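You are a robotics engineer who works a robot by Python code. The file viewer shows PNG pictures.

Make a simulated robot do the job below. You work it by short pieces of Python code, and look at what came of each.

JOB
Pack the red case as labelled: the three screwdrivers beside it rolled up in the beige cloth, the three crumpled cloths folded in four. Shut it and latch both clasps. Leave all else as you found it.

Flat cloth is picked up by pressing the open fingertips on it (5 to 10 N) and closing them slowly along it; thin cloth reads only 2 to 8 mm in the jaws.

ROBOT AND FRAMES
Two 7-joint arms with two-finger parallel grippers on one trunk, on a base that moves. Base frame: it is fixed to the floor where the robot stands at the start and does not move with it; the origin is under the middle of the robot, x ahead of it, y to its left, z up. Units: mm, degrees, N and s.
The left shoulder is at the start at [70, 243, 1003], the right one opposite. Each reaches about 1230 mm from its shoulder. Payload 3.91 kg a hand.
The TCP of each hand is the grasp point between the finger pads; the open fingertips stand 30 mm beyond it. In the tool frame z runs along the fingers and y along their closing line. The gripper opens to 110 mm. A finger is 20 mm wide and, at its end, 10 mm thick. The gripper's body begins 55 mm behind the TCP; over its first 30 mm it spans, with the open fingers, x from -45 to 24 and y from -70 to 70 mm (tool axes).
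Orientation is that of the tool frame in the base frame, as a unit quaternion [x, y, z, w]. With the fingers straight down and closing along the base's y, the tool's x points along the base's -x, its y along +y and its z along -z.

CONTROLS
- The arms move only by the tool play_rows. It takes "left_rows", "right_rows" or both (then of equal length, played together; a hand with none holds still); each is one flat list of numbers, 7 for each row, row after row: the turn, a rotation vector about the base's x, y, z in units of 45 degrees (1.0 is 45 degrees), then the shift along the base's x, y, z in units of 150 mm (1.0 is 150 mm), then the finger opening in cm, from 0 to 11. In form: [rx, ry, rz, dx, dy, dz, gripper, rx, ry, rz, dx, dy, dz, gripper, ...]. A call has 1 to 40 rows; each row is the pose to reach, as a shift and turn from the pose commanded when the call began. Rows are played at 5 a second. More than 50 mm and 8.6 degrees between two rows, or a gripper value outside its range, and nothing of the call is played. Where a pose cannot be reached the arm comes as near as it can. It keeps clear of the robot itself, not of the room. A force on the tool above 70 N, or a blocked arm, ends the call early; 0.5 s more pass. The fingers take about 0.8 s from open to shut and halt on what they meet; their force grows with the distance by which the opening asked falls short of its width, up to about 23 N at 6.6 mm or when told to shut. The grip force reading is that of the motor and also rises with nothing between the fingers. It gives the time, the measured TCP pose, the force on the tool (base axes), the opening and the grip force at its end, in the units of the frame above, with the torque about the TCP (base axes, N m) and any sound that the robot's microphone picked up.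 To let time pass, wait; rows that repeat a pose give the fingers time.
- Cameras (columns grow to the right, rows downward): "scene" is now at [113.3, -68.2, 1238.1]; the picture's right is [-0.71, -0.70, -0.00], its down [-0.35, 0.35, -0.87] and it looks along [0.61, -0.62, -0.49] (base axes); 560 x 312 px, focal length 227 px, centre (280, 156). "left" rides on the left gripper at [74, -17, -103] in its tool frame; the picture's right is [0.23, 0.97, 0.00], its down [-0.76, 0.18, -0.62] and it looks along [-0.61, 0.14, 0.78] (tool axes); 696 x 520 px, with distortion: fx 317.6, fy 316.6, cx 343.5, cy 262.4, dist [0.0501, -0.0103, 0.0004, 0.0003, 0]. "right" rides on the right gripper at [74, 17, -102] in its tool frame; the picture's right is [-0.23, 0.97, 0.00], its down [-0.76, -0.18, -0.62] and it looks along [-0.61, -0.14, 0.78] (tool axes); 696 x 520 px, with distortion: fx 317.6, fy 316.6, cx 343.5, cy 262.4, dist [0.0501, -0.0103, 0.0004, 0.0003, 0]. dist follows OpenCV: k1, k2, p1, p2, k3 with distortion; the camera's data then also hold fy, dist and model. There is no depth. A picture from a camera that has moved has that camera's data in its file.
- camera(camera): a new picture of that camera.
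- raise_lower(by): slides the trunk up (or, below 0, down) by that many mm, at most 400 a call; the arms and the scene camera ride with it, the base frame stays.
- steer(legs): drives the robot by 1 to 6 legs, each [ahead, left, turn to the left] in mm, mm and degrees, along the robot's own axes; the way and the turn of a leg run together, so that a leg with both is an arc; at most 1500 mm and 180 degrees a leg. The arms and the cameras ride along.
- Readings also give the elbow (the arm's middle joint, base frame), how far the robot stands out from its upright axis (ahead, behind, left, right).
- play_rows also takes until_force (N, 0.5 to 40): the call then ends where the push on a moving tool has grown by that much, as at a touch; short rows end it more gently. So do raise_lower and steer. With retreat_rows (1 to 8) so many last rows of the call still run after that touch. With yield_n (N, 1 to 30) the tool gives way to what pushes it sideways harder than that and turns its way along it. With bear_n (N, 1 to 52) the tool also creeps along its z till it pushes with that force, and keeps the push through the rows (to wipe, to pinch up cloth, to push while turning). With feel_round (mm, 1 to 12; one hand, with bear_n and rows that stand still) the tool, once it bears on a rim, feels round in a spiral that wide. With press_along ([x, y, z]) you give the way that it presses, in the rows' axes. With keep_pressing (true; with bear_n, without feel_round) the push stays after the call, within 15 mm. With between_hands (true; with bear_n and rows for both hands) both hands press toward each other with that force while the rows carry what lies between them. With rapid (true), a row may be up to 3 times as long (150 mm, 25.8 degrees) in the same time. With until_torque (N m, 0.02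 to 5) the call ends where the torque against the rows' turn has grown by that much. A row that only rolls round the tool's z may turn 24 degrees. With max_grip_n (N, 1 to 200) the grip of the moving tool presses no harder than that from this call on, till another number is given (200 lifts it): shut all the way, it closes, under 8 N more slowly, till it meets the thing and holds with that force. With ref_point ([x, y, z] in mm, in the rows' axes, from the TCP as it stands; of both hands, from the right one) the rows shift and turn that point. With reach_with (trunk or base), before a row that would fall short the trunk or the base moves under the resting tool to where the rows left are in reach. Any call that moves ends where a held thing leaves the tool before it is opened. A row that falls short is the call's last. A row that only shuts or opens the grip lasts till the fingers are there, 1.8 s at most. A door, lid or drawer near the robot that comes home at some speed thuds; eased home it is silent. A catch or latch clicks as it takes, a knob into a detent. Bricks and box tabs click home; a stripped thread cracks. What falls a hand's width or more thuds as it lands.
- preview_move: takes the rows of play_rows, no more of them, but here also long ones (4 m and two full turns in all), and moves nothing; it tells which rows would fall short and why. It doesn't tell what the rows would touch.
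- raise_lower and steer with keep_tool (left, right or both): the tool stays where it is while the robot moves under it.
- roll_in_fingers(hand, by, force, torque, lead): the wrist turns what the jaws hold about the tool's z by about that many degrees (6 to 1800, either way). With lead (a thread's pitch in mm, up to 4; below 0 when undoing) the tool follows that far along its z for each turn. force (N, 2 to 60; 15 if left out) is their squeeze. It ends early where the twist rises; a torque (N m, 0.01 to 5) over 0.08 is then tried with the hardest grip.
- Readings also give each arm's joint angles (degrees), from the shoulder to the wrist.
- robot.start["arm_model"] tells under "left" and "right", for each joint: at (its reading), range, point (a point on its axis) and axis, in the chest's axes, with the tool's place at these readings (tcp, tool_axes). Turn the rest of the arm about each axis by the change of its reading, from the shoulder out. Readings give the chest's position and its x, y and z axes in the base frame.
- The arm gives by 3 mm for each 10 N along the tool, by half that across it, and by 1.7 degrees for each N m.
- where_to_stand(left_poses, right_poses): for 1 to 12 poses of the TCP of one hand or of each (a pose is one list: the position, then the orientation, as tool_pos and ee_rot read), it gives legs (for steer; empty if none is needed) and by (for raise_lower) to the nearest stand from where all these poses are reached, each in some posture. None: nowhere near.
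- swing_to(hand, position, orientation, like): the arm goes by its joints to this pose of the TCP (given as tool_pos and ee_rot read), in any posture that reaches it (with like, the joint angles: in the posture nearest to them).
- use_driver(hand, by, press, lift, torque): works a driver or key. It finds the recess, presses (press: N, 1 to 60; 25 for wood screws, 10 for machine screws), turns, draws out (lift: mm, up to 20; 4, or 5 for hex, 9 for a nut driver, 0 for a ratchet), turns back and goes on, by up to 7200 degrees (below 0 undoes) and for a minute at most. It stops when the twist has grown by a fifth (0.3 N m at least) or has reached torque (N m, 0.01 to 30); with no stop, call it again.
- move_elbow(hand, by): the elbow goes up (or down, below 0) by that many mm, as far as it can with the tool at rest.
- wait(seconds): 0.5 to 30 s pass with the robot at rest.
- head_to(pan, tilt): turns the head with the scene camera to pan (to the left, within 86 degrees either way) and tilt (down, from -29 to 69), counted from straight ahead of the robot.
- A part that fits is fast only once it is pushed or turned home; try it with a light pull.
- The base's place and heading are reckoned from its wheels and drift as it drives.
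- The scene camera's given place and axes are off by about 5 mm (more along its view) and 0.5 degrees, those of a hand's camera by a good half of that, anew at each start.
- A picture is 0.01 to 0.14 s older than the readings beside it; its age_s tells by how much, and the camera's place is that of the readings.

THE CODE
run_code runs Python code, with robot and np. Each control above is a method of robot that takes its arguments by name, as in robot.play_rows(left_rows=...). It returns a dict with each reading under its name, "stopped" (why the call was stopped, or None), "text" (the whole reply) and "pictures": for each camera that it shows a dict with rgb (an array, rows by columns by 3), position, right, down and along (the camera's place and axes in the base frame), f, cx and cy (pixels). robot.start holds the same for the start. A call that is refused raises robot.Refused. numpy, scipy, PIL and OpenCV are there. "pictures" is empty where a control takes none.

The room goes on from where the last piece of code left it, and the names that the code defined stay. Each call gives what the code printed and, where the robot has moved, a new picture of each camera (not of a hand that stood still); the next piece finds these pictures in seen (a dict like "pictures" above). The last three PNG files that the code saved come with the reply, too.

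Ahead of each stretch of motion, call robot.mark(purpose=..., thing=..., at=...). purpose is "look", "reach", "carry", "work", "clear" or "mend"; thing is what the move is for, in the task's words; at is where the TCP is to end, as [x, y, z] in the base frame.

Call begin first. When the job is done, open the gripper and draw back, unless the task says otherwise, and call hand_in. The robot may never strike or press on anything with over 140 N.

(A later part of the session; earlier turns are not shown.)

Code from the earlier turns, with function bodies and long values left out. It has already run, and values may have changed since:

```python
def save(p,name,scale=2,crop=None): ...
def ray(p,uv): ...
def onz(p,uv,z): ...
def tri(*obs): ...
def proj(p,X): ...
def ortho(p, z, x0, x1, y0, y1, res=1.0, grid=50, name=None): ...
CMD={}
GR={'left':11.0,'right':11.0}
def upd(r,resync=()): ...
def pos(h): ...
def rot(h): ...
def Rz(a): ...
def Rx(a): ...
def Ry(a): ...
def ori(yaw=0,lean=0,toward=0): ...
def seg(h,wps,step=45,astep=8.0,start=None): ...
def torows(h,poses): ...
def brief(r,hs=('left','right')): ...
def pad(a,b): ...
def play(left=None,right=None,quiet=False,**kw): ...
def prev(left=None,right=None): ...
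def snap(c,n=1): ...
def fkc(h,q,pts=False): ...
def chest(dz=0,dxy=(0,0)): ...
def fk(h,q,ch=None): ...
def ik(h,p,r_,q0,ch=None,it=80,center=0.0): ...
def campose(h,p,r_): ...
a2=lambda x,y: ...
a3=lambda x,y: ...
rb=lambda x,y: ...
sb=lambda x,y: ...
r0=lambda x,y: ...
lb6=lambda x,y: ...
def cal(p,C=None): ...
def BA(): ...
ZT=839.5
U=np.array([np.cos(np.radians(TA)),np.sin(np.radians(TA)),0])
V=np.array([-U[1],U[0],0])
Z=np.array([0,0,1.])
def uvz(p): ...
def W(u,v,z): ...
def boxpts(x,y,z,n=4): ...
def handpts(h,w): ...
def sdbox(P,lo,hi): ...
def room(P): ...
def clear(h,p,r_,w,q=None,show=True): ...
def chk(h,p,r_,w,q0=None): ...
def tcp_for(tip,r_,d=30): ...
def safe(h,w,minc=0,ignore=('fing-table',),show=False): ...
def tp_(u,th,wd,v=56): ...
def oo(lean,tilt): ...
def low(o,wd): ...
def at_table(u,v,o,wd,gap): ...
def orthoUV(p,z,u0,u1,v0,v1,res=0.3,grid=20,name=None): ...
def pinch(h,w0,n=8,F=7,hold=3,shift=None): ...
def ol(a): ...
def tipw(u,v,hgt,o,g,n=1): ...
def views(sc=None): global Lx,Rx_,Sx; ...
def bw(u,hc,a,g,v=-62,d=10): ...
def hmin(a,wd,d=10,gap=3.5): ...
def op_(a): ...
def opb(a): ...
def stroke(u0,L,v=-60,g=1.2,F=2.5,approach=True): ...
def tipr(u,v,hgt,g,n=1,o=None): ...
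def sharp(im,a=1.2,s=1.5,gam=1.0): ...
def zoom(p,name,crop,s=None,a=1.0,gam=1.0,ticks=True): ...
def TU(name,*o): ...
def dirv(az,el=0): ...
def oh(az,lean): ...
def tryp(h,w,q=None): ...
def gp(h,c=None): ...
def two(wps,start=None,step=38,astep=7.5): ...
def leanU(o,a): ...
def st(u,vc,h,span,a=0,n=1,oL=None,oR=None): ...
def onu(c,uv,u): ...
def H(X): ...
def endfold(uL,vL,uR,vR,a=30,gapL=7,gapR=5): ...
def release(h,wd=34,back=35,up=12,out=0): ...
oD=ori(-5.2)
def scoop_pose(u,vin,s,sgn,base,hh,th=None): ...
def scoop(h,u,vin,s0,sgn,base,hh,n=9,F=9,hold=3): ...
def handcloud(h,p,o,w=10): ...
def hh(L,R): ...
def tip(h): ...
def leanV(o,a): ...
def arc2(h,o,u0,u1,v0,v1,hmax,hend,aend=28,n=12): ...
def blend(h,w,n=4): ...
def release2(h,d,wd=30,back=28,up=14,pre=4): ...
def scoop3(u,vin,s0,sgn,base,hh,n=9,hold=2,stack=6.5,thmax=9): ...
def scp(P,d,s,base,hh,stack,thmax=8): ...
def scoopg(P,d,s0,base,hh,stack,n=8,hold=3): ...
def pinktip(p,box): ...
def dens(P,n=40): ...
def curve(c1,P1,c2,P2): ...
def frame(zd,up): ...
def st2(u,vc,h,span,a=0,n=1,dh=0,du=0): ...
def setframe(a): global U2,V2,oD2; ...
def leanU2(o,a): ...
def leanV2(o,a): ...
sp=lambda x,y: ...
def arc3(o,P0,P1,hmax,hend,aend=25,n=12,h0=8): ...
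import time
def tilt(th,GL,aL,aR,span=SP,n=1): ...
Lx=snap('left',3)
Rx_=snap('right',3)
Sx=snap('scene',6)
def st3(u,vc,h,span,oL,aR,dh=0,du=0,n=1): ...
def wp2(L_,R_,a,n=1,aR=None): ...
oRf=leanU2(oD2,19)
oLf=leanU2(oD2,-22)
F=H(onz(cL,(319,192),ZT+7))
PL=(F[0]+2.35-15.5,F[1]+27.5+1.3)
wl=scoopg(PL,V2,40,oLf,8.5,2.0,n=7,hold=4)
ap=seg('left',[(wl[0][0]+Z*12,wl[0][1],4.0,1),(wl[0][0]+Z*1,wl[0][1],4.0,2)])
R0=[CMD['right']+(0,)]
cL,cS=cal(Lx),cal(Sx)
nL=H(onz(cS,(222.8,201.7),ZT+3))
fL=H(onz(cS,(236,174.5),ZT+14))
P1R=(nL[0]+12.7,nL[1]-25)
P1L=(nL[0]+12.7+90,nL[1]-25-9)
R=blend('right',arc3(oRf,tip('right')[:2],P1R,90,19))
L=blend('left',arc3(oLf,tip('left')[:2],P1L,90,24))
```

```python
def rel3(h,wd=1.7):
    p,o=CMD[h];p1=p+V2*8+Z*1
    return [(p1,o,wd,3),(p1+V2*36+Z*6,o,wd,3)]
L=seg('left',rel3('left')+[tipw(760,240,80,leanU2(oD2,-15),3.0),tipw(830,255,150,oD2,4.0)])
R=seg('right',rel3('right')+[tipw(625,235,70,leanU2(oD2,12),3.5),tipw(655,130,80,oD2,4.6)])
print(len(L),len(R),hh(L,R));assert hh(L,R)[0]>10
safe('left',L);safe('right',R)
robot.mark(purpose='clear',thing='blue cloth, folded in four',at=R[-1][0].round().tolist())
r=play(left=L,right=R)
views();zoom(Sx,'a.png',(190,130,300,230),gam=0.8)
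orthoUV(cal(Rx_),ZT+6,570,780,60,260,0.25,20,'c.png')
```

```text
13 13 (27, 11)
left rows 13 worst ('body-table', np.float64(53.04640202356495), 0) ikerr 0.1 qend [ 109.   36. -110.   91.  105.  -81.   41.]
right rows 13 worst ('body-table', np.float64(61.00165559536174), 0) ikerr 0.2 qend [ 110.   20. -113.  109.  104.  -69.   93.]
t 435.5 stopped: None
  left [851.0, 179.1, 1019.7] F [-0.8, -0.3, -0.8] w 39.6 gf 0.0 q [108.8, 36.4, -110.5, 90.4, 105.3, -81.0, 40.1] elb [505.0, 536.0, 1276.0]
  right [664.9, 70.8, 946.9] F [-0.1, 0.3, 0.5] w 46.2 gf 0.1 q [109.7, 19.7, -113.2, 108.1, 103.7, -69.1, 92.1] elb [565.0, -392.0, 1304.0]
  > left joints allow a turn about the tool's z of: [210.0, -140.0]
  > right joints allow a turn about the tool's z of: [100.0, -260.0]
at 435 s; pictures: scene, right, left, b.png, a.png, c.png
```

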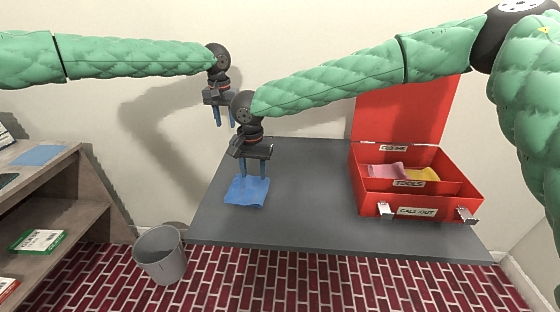

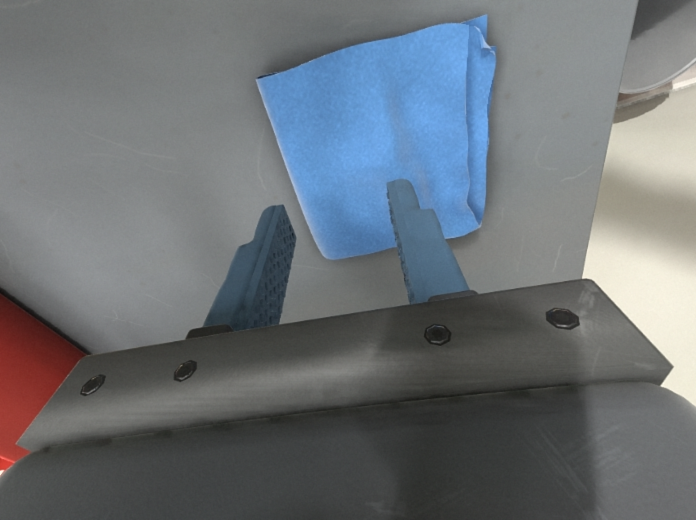

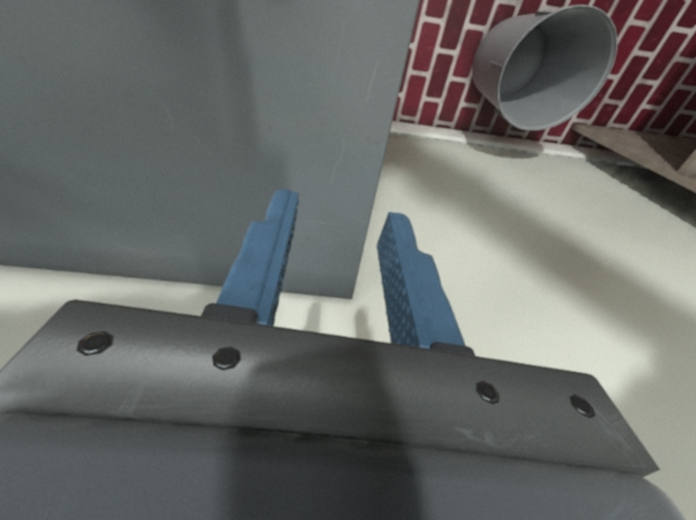

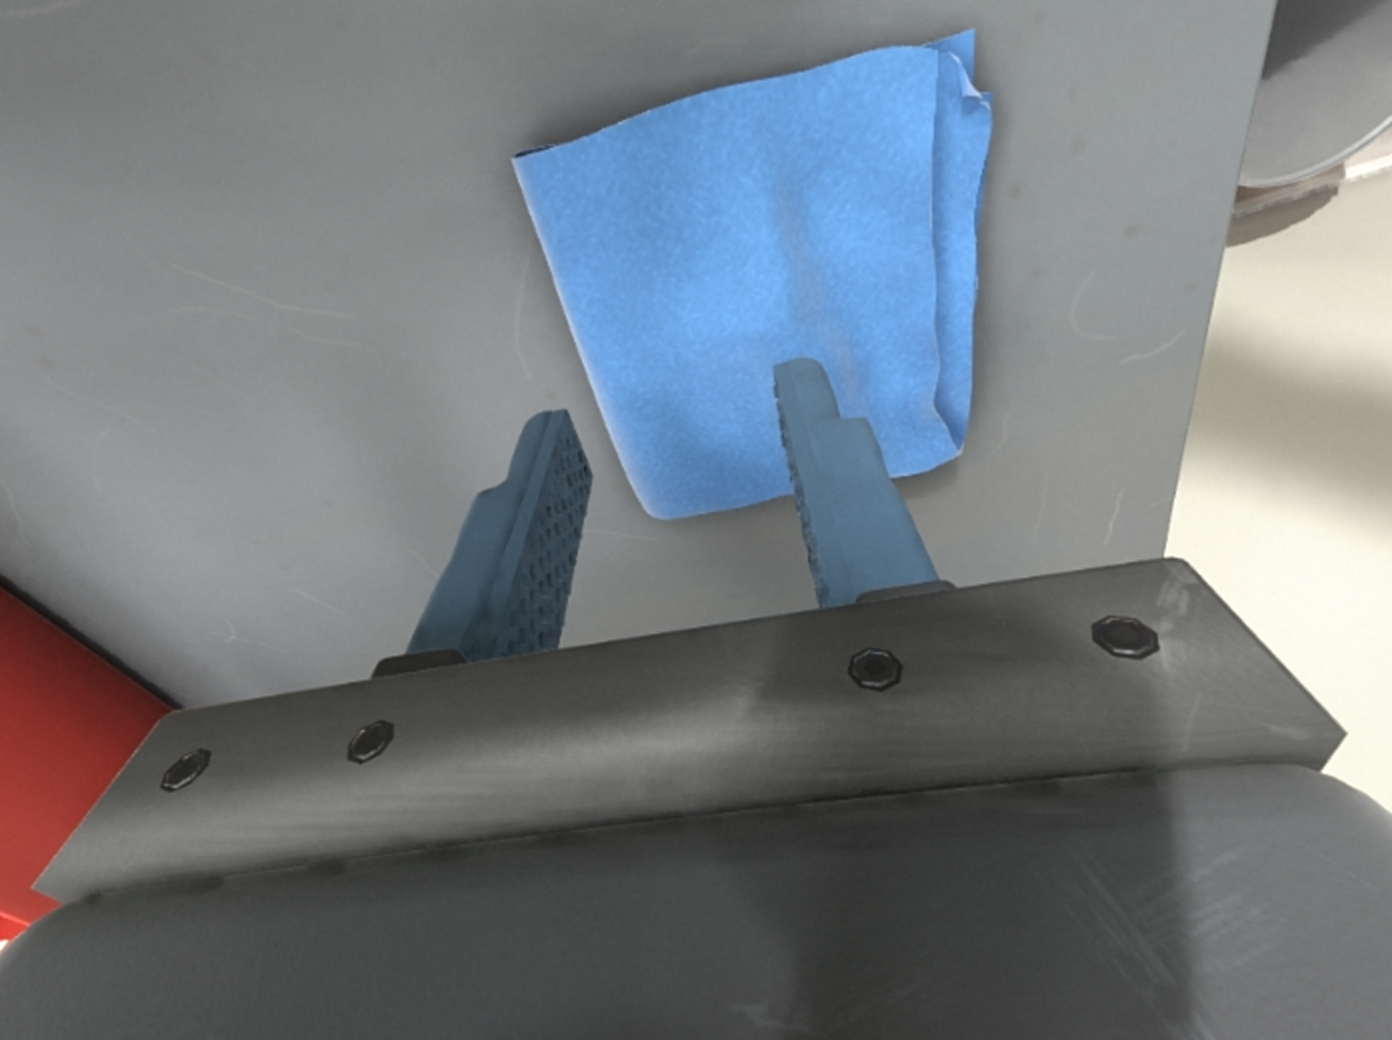

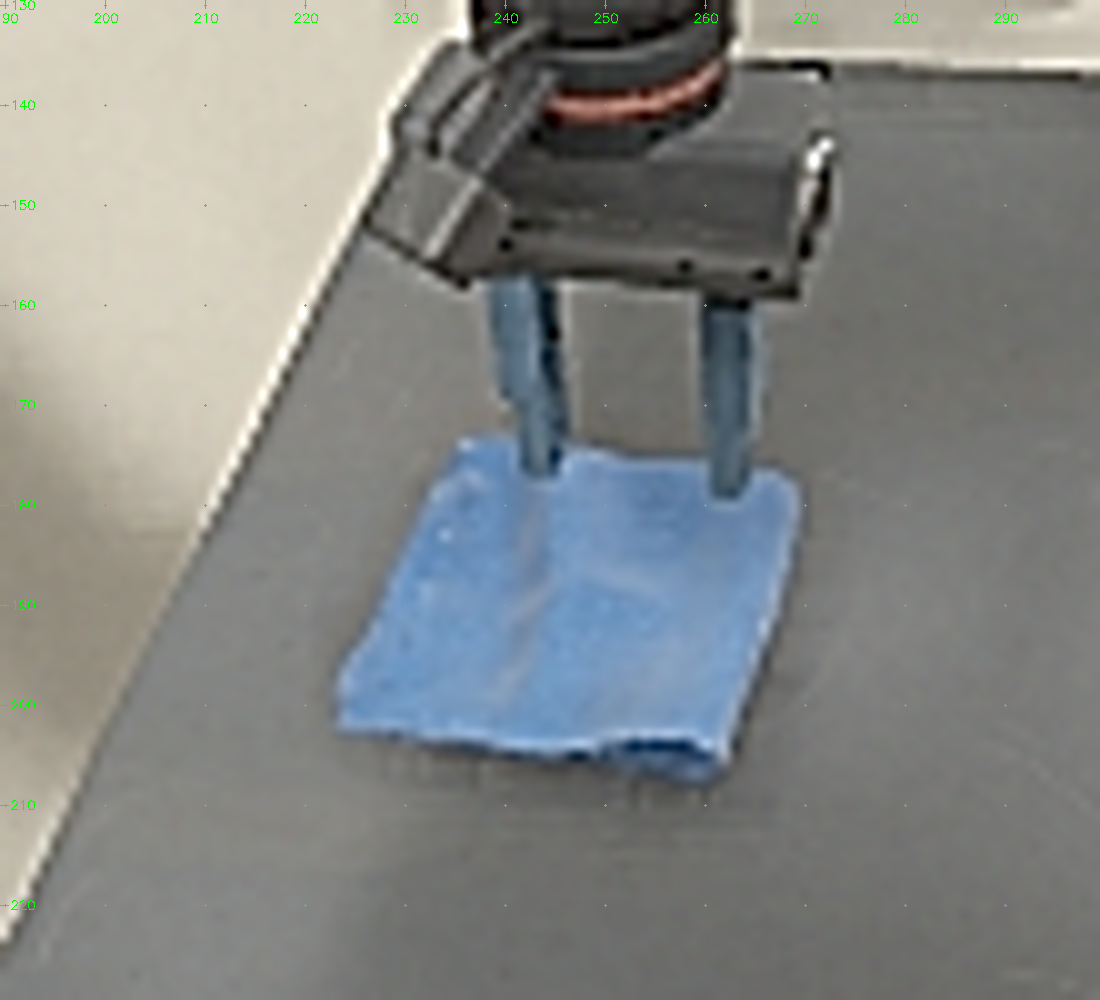

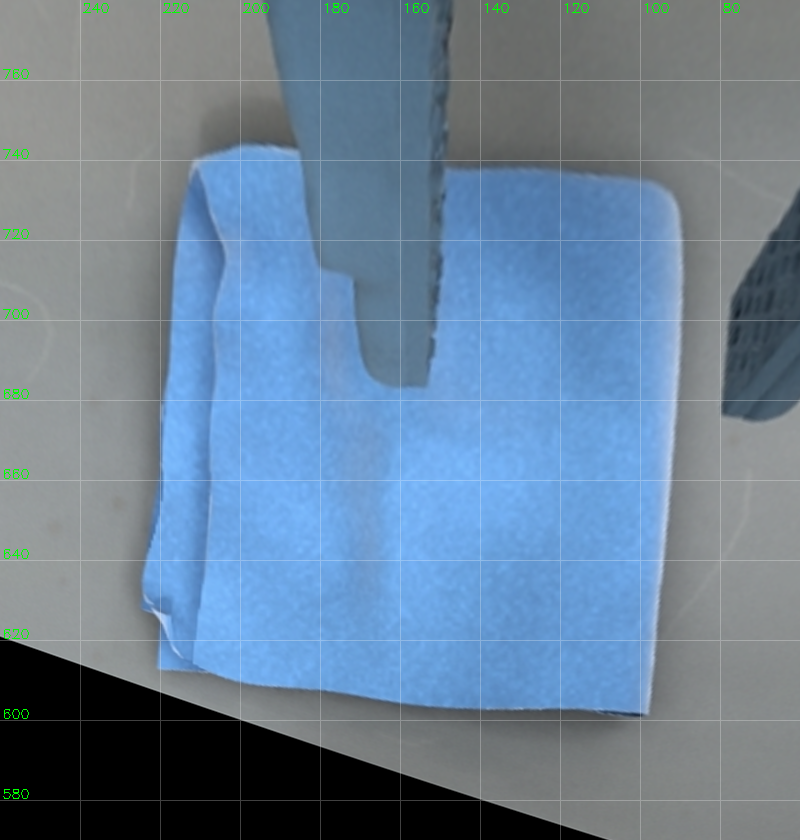

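```python
w=scoop3(667,134,49,1,ori(-9),8)
ap=seg('right',[(w[0][0]+Z*14,w[0][1],4.9),(w[0][0],w[0][1],4.9,2)])
safe('right',ap+w)
print(hh([CMD['left']+(GR['left'],)],ap+w))
robot.mark(purpose='reach',thing='folded blue cloth',at=w[0][0].round().tolist())
play(right=ap)
r=play(right=w,bear_n=5)
print(tip('right'))
Rx_=snap('right',2);zoom(Rx_,'a.png',(180,0,620,330),gam=0.9)
```

```text
right rows 15 worst ('body-table', np.float64(80.4652440673326), 9) ikerr 0.1 qend [ 104.   23. -114.  109.   97.  -59.   91.]
(81, 0)
t 436.8 stopped: None
  right [672.9, 47.2, 873.8] F [-0.8, 0.9, 5.7] w 48.8 gf 0.1 q [104.1, 23.3, -115.5, 109.3, 96.9, -61.3, 90.5] elb [568.0, -426.0, 1251.0]
  > right joints allow a turn about the tool's z of: [80.0, -260.0]
t 439.3 stopped: None
  right [676.6, 69.4, 874.6] F [0.1, -0.9, 2.8] w 5.6 gf 4.2 q [102.8, 22.5, -113.9, 108.2, 96.5, -59.5, 90.6] elb [573.0, -418.0, 1241.0]
  > right joints allow a turn about the tool's z of: [80.0, -260.0]
[667.4 135.2   5.5]
at 439 s; pictures: scene, right, a.png
```

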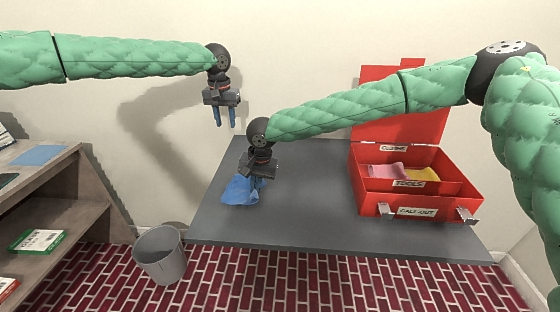

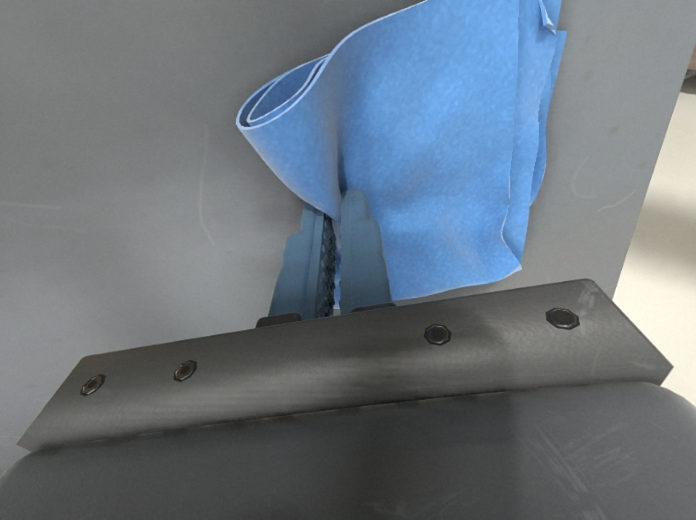

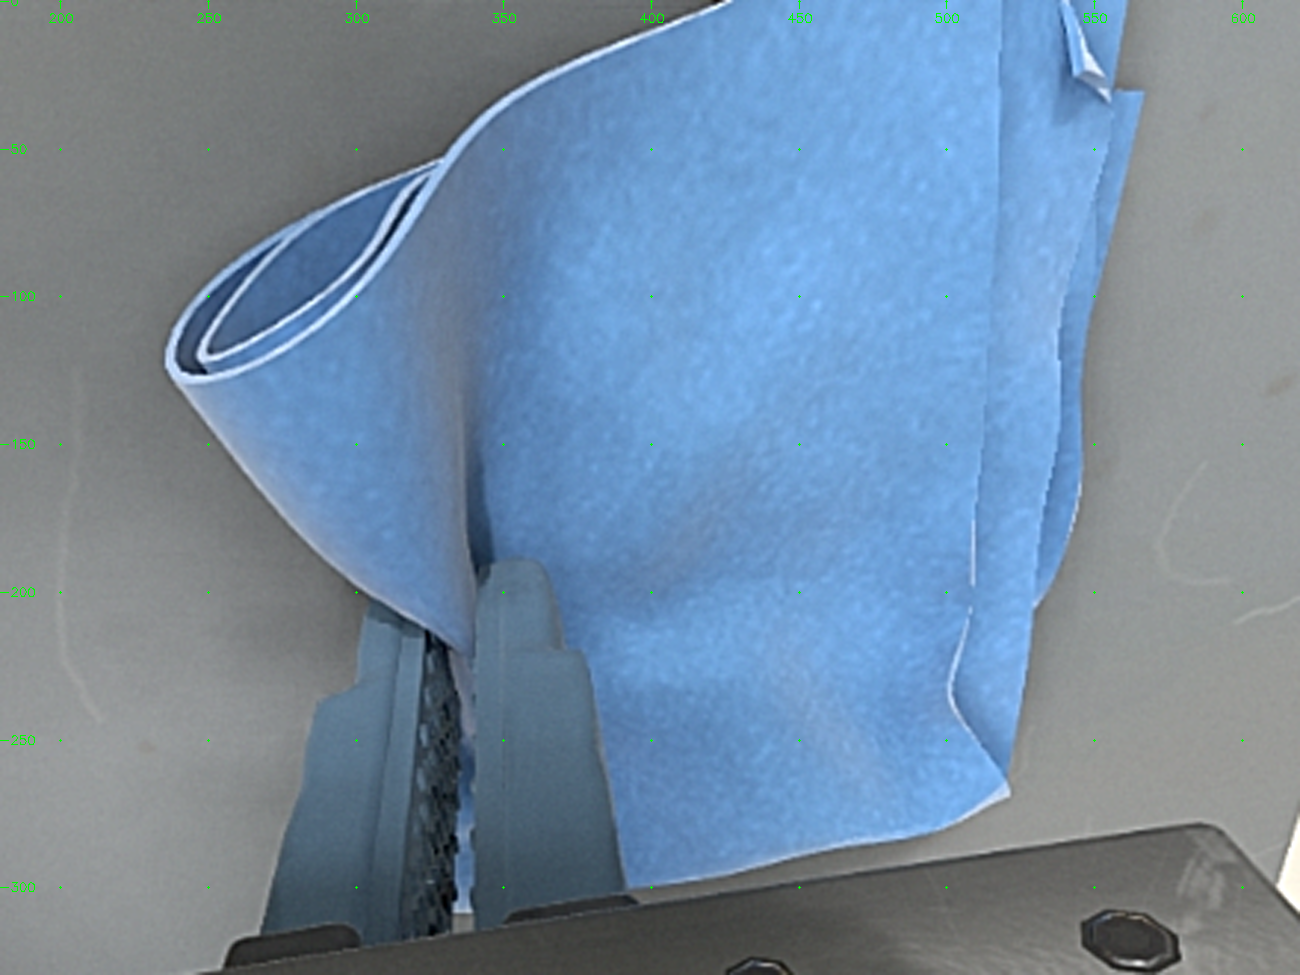

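```python
w=seg('right',[tipw(667,130,35,CMD['right'][1],0,2),tipw(672,110,130,oD,0,3),tipw(700,10,218,oD,0,4),tipw(745,-120,230,oD,0,4),tipw(756,-215,228,oD,0,3),tipw(757,-244,190,oD,0,2)])
safe('right',w)
assert hh([CMD['left']+(GR['left'],)],w)[0]>10
robot.mark(purpose='carry',thing='folded blue cloth',at=tipw(757,-305,32,oD,0)[0].round().tolist())
r=play(right=w)
time.sleep(1)
views((330,70,480,230))
zoom(Sx,'c.png',(335,70,440,200))
```

```text
right rows 18 worst ('body-lid', np.float64(78.90326109835094), 17) ikerr 0.3 qend [ 118.   55. -114.  108.  105.  -84.   54.]
t 443.9 stopped: None
  right [731.8, -312.8, 1058.1] F [-0.1, 0.1, 0.1] w 5.3 gf 3.7 q [117.4, 54.8, -113.7, 107.8, 104.4, -84.8, 54.5] elb [378.0, -665.0, 1284.0]
  > right joints allow a turn about the tool's z of: [120.0, -220.0]
at 445 s; pictures: scene, right, a.png, b.png, c.png
```

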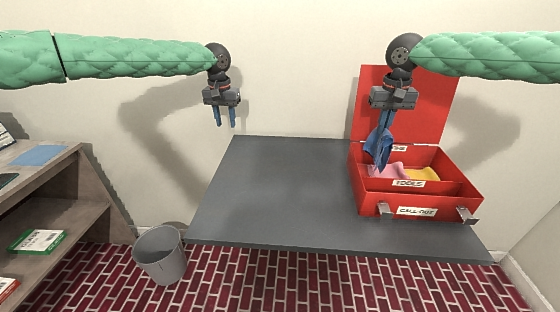

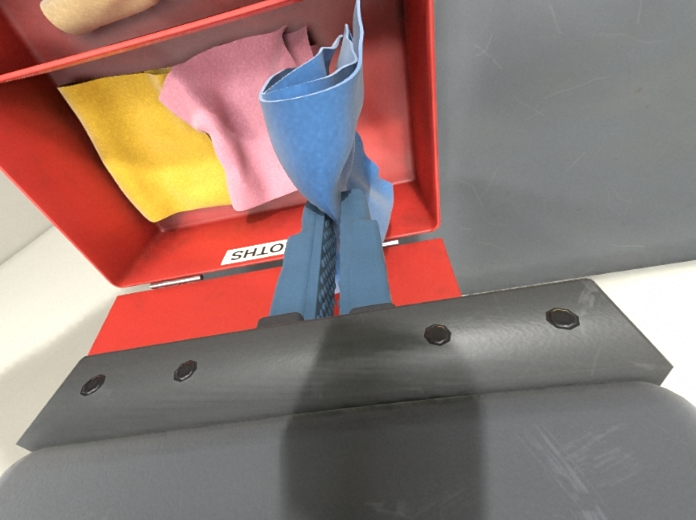

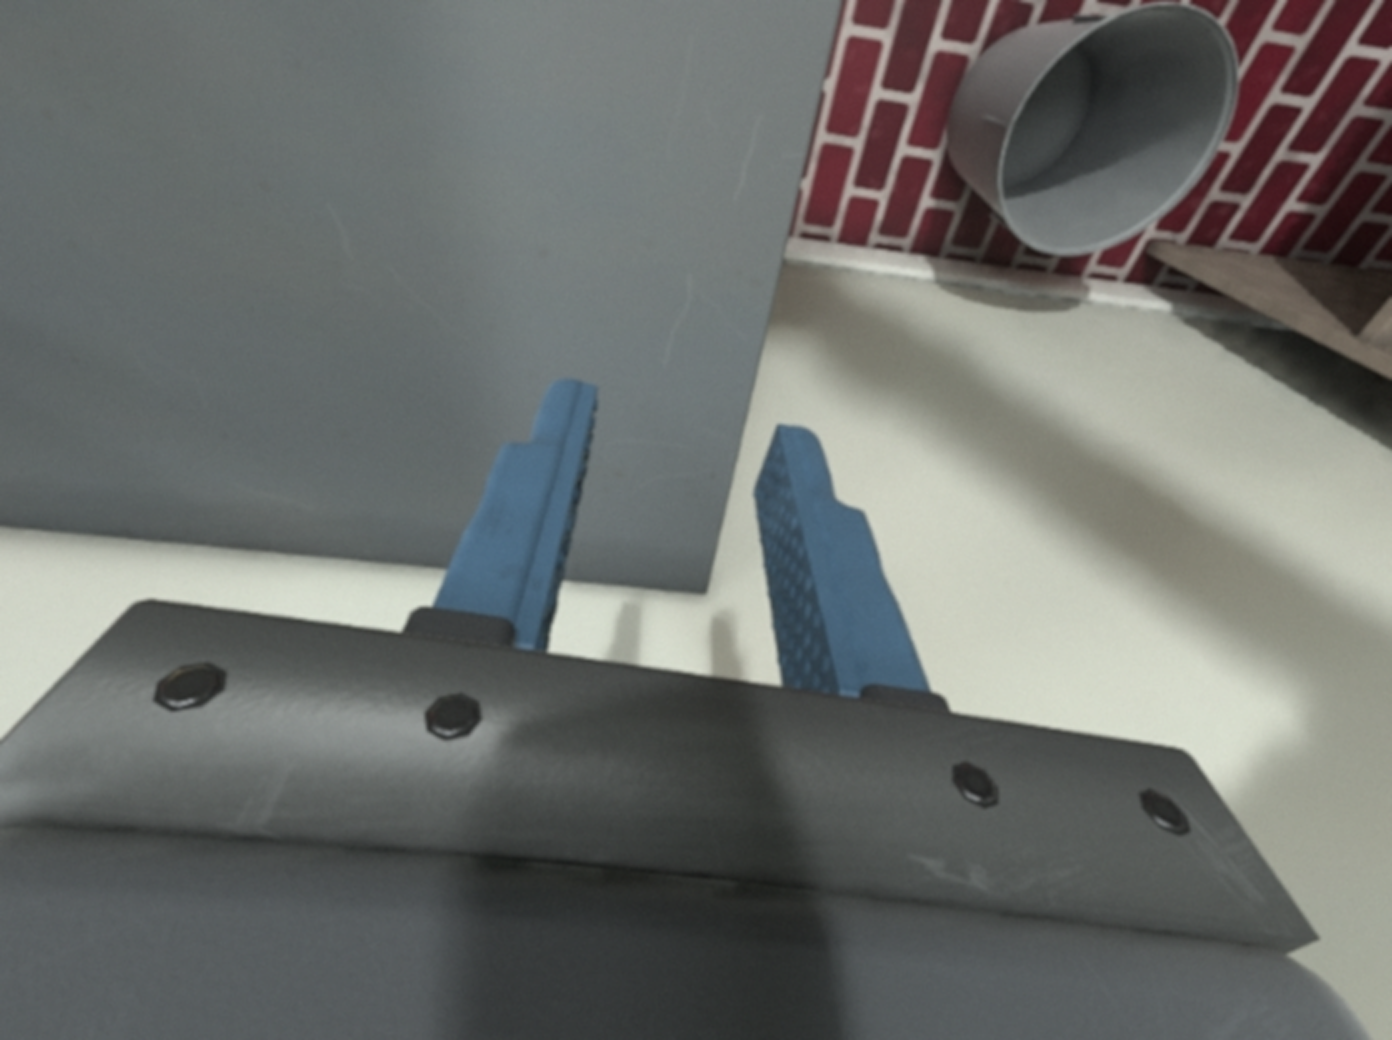

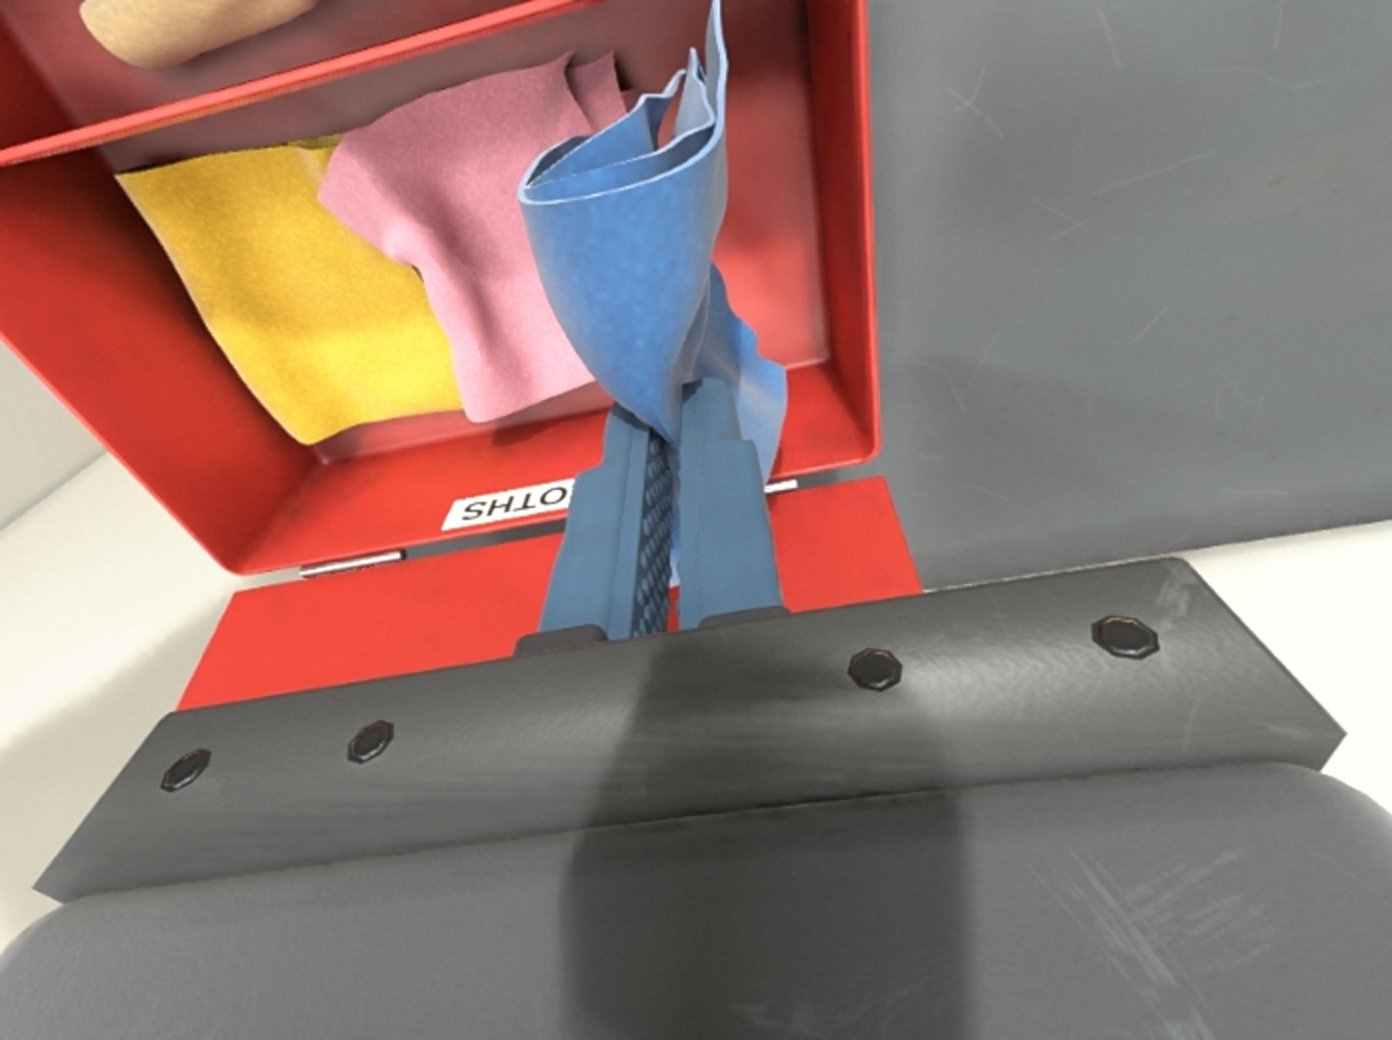

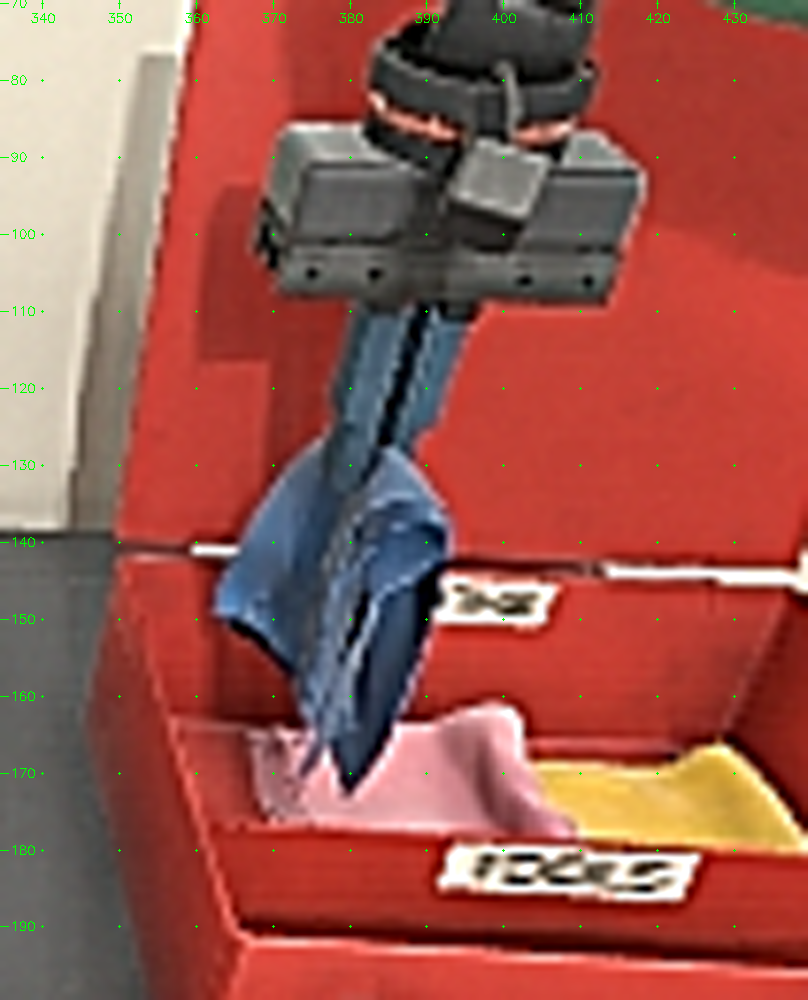

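```python
cR,cS=cal(Rx_),cal(Sx)
for a in[(358,1),(347,25),(340,36),(321,48)]:
    for b in[(374,170),(380,172.5)]:
        TU(str((a,b)),(cR,a),(cS,b))
TU('far',(cR,(392,185)),(cS,(362.5,149)))
TU('spine near',(cR,(261,96)),(cS,(392,138)))
```

```text
((358, 1), (374, 170)) uvh [ 685.6 -223.7  102.2] [4.0, 4.0]
((358, 1), (380, 172.5)) uvh [ 681.7 -231.5  100.6] [12.8, 12.8]
((347, 25), (374, 170)) uvh [ 695.  -229.8   94.2] [2.1, 2.1]
((347, 25), (380, 172.5)) uvh [ 691.1 -237.7   92.1] [11.0, 11.0]
((340, 36), (374, 170)) uvh [ 699.6 -233.5   90. ] [0.5, 0.5]
((340, 36), (380, 172.5)) uvh [ 696.  -241.6   87.5] [9.5, 9.5]
((321, 48), (374, 170)) uvh [ 704.8 -241.4   84.7] [4.7, 4.7]
((321, 48), (380, 172.5)) uvh [ 701.6 -250.    80.9] [4.3, 4.3]
far uvh [ 792.9 -216.7  103.4] [0.2, 0.2]
spine near uvh [ 703.3 -258.7  201.8] [1.3, 1.3]
at 445 s; pictures: none, as the robot has not moved
```

```python
w=seg('right',[tipw(764,-234,155,oD,0,2),tipw(764,-222,119,oD,0,2),tipw(764,-232,104,oD,0,1),tipw(763,-256,85,oD,0,2),tipw(762,-288,57,oD,0,2),tipw(761,-314,33,oD,0,2)])
safe('right',w,ignore=('fing-table','fing-case'))
r=play(right=w)
views((330,90,480,230))
zoom(Sx,'c.png',(345,110,450,200))
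```

```text
right rows 11 worst ('body-case', np.float64(17.5), 10) ikerr 0.3 qend [ 109.   60. -119.  108.   95.  -75.   50.]
t 448.2 stopped: None
  right [729.0, -382.2, 901.6] F [-0.1, 0.5, 0.2] w 5.3 gf 3.5 q [108.7, 59.8, -119.6, 107.6, 95.0, -74.8, 50.1] elb [360.0, -694.0, 1220.0]
  > right joints allow a turn about the tool's z of: [120.0, -220.0]
at 448 s; pictures: scene, right, a.png, b.png, c.png
```

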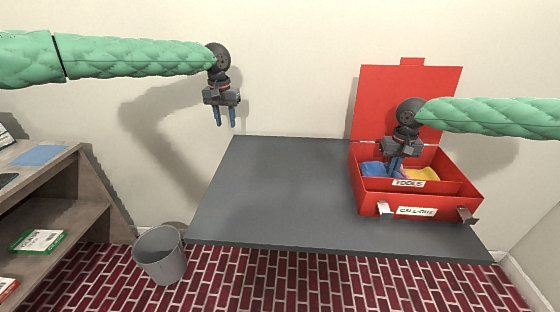

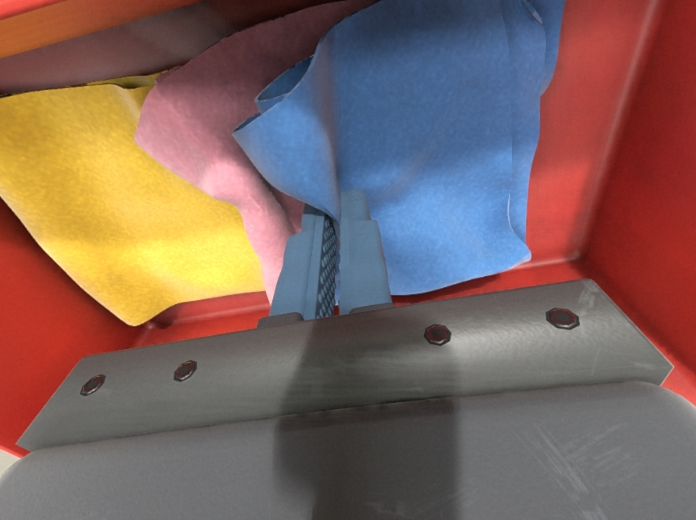

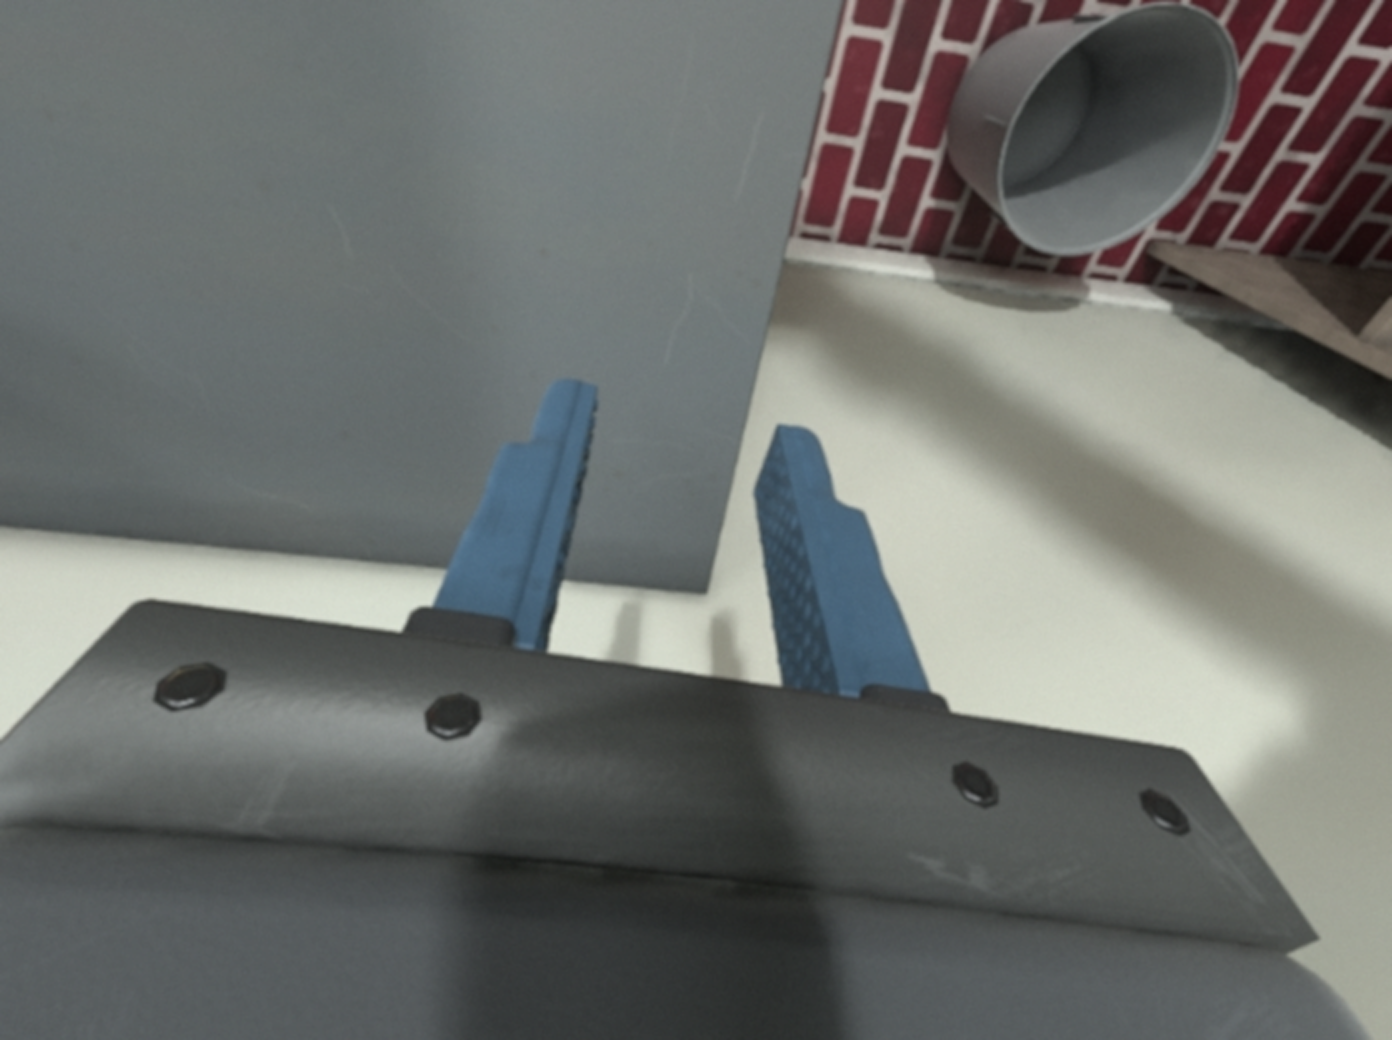

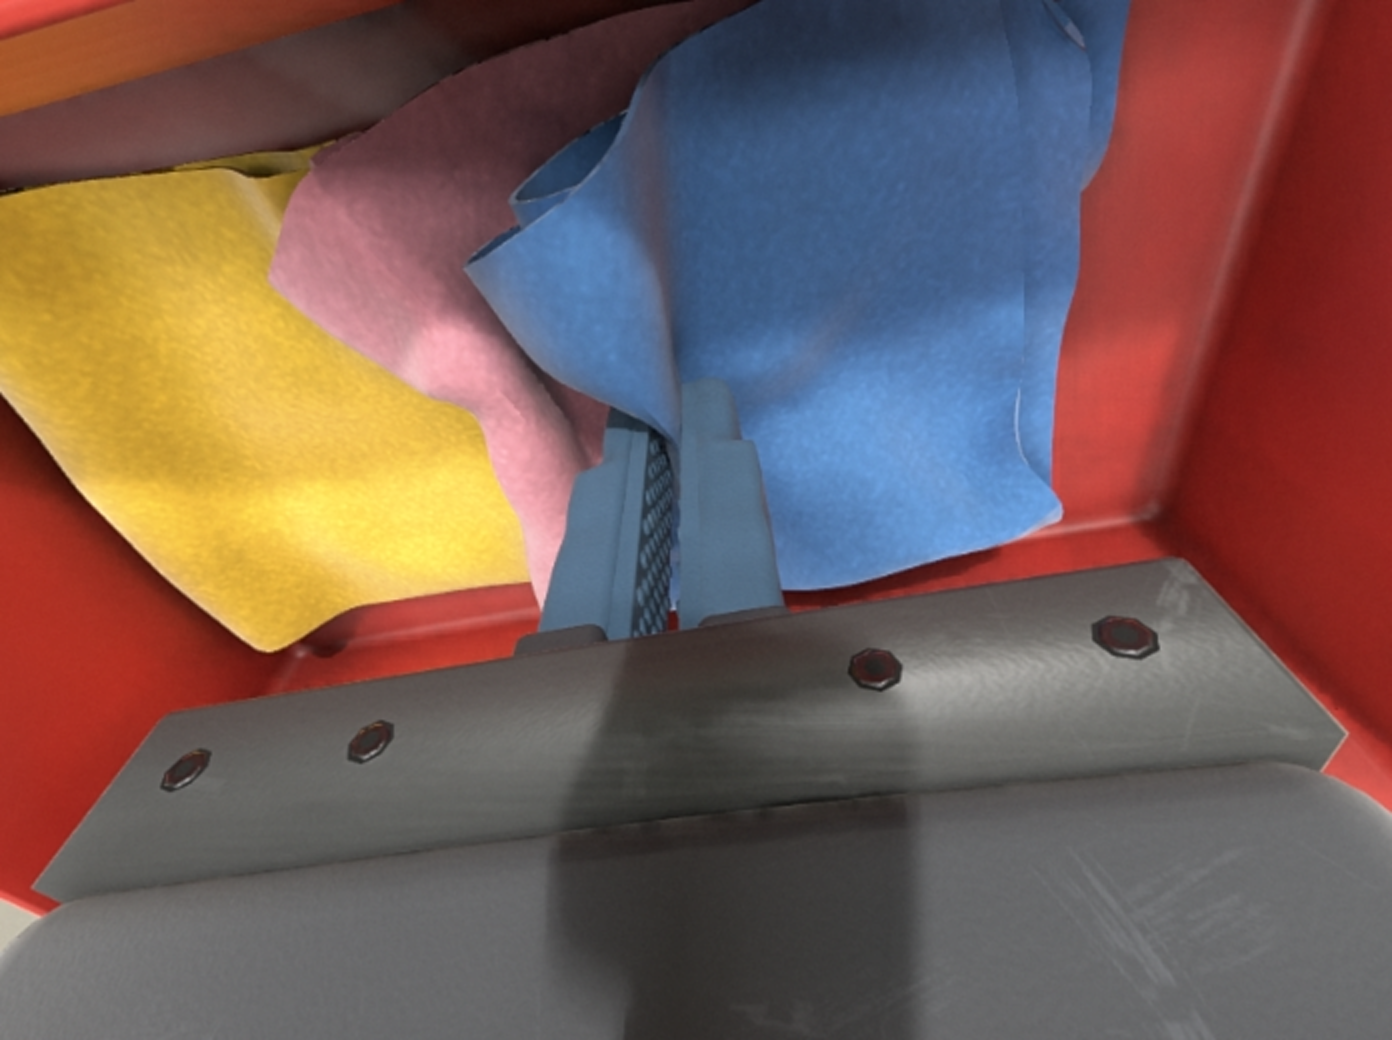

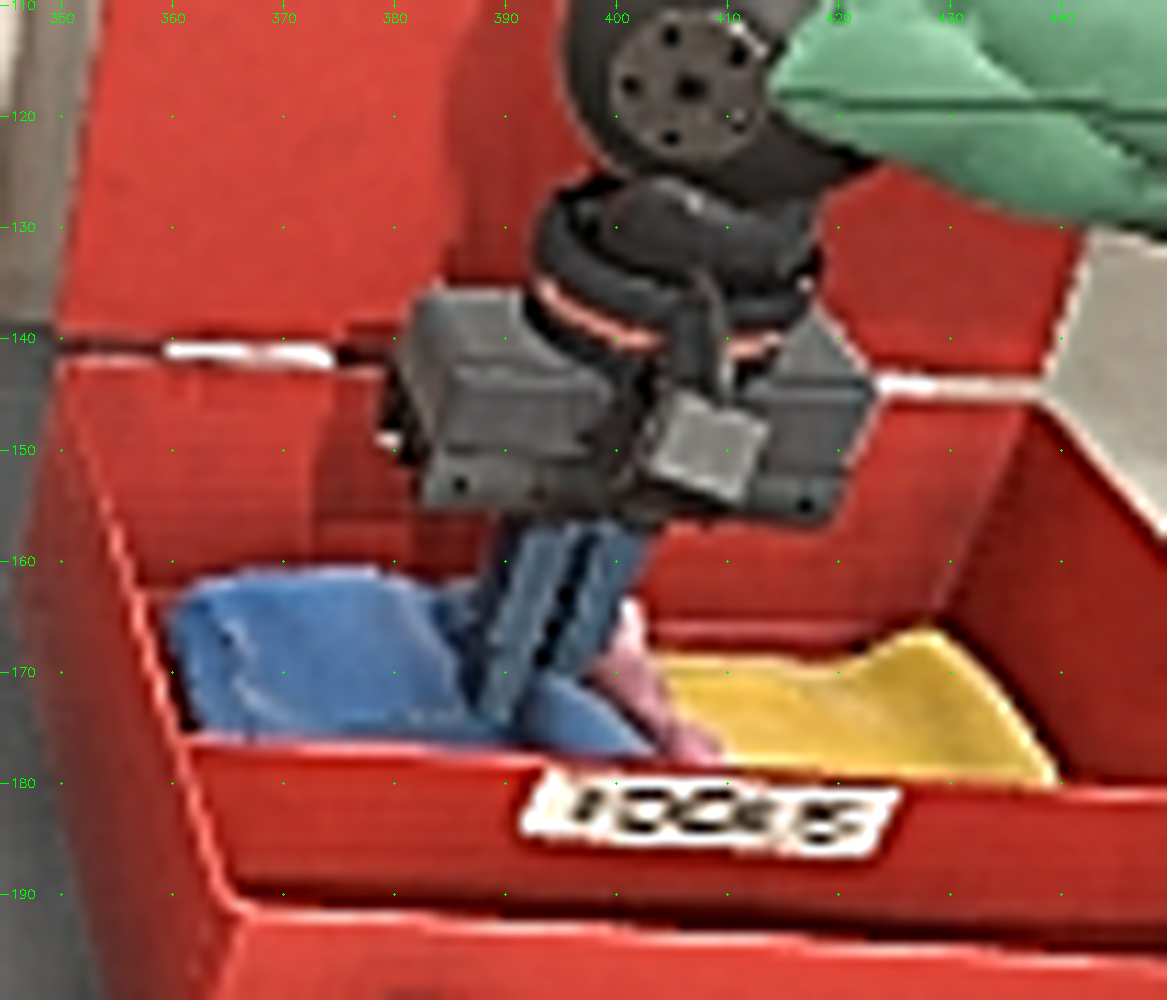

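```python
w=seg('right',[tipw(761,-329,35,oD,3.6,4),tipw(760,-333,78,oD,3.6,2),tipw(690,-325,240,oD,5.0,4)])
safe('right',w,ignore=('fing-table','fing-case'))
robot.mark(purpose='clear',thing='folded blue cloth',at=w[-1][0].round().tolist())
r=play(right=w)
views((330,90,480,230))
zoom(Sx,'a.png',(335,45,500,240))
orthoUV(cal(Rx_),ZT+12,580,850,-490,-170,0.3,20,'c.png')
```

```text
right rows 10 worst ('body-case', np.float64(18.0), 0) ikerr 0.0 qend [ 124.   66. -113.  115.  106.  -92.   52.]
t 450.8 stopped: None
  right [657.3, -387.5, 1109.6] F [0.1, 0.2, 0.2] w 50.2 gf 0.1 q [124.7, 65.7, -113.8, 114.7, 105.6, -91.9, 51.6] elb [287.0, -722.0, 1273.0]
  > right joints allow a turn about the tool's z of: [120.0, -220.0]
at 451 s; pictures: scene, right, b.png, a.png, c.png
```

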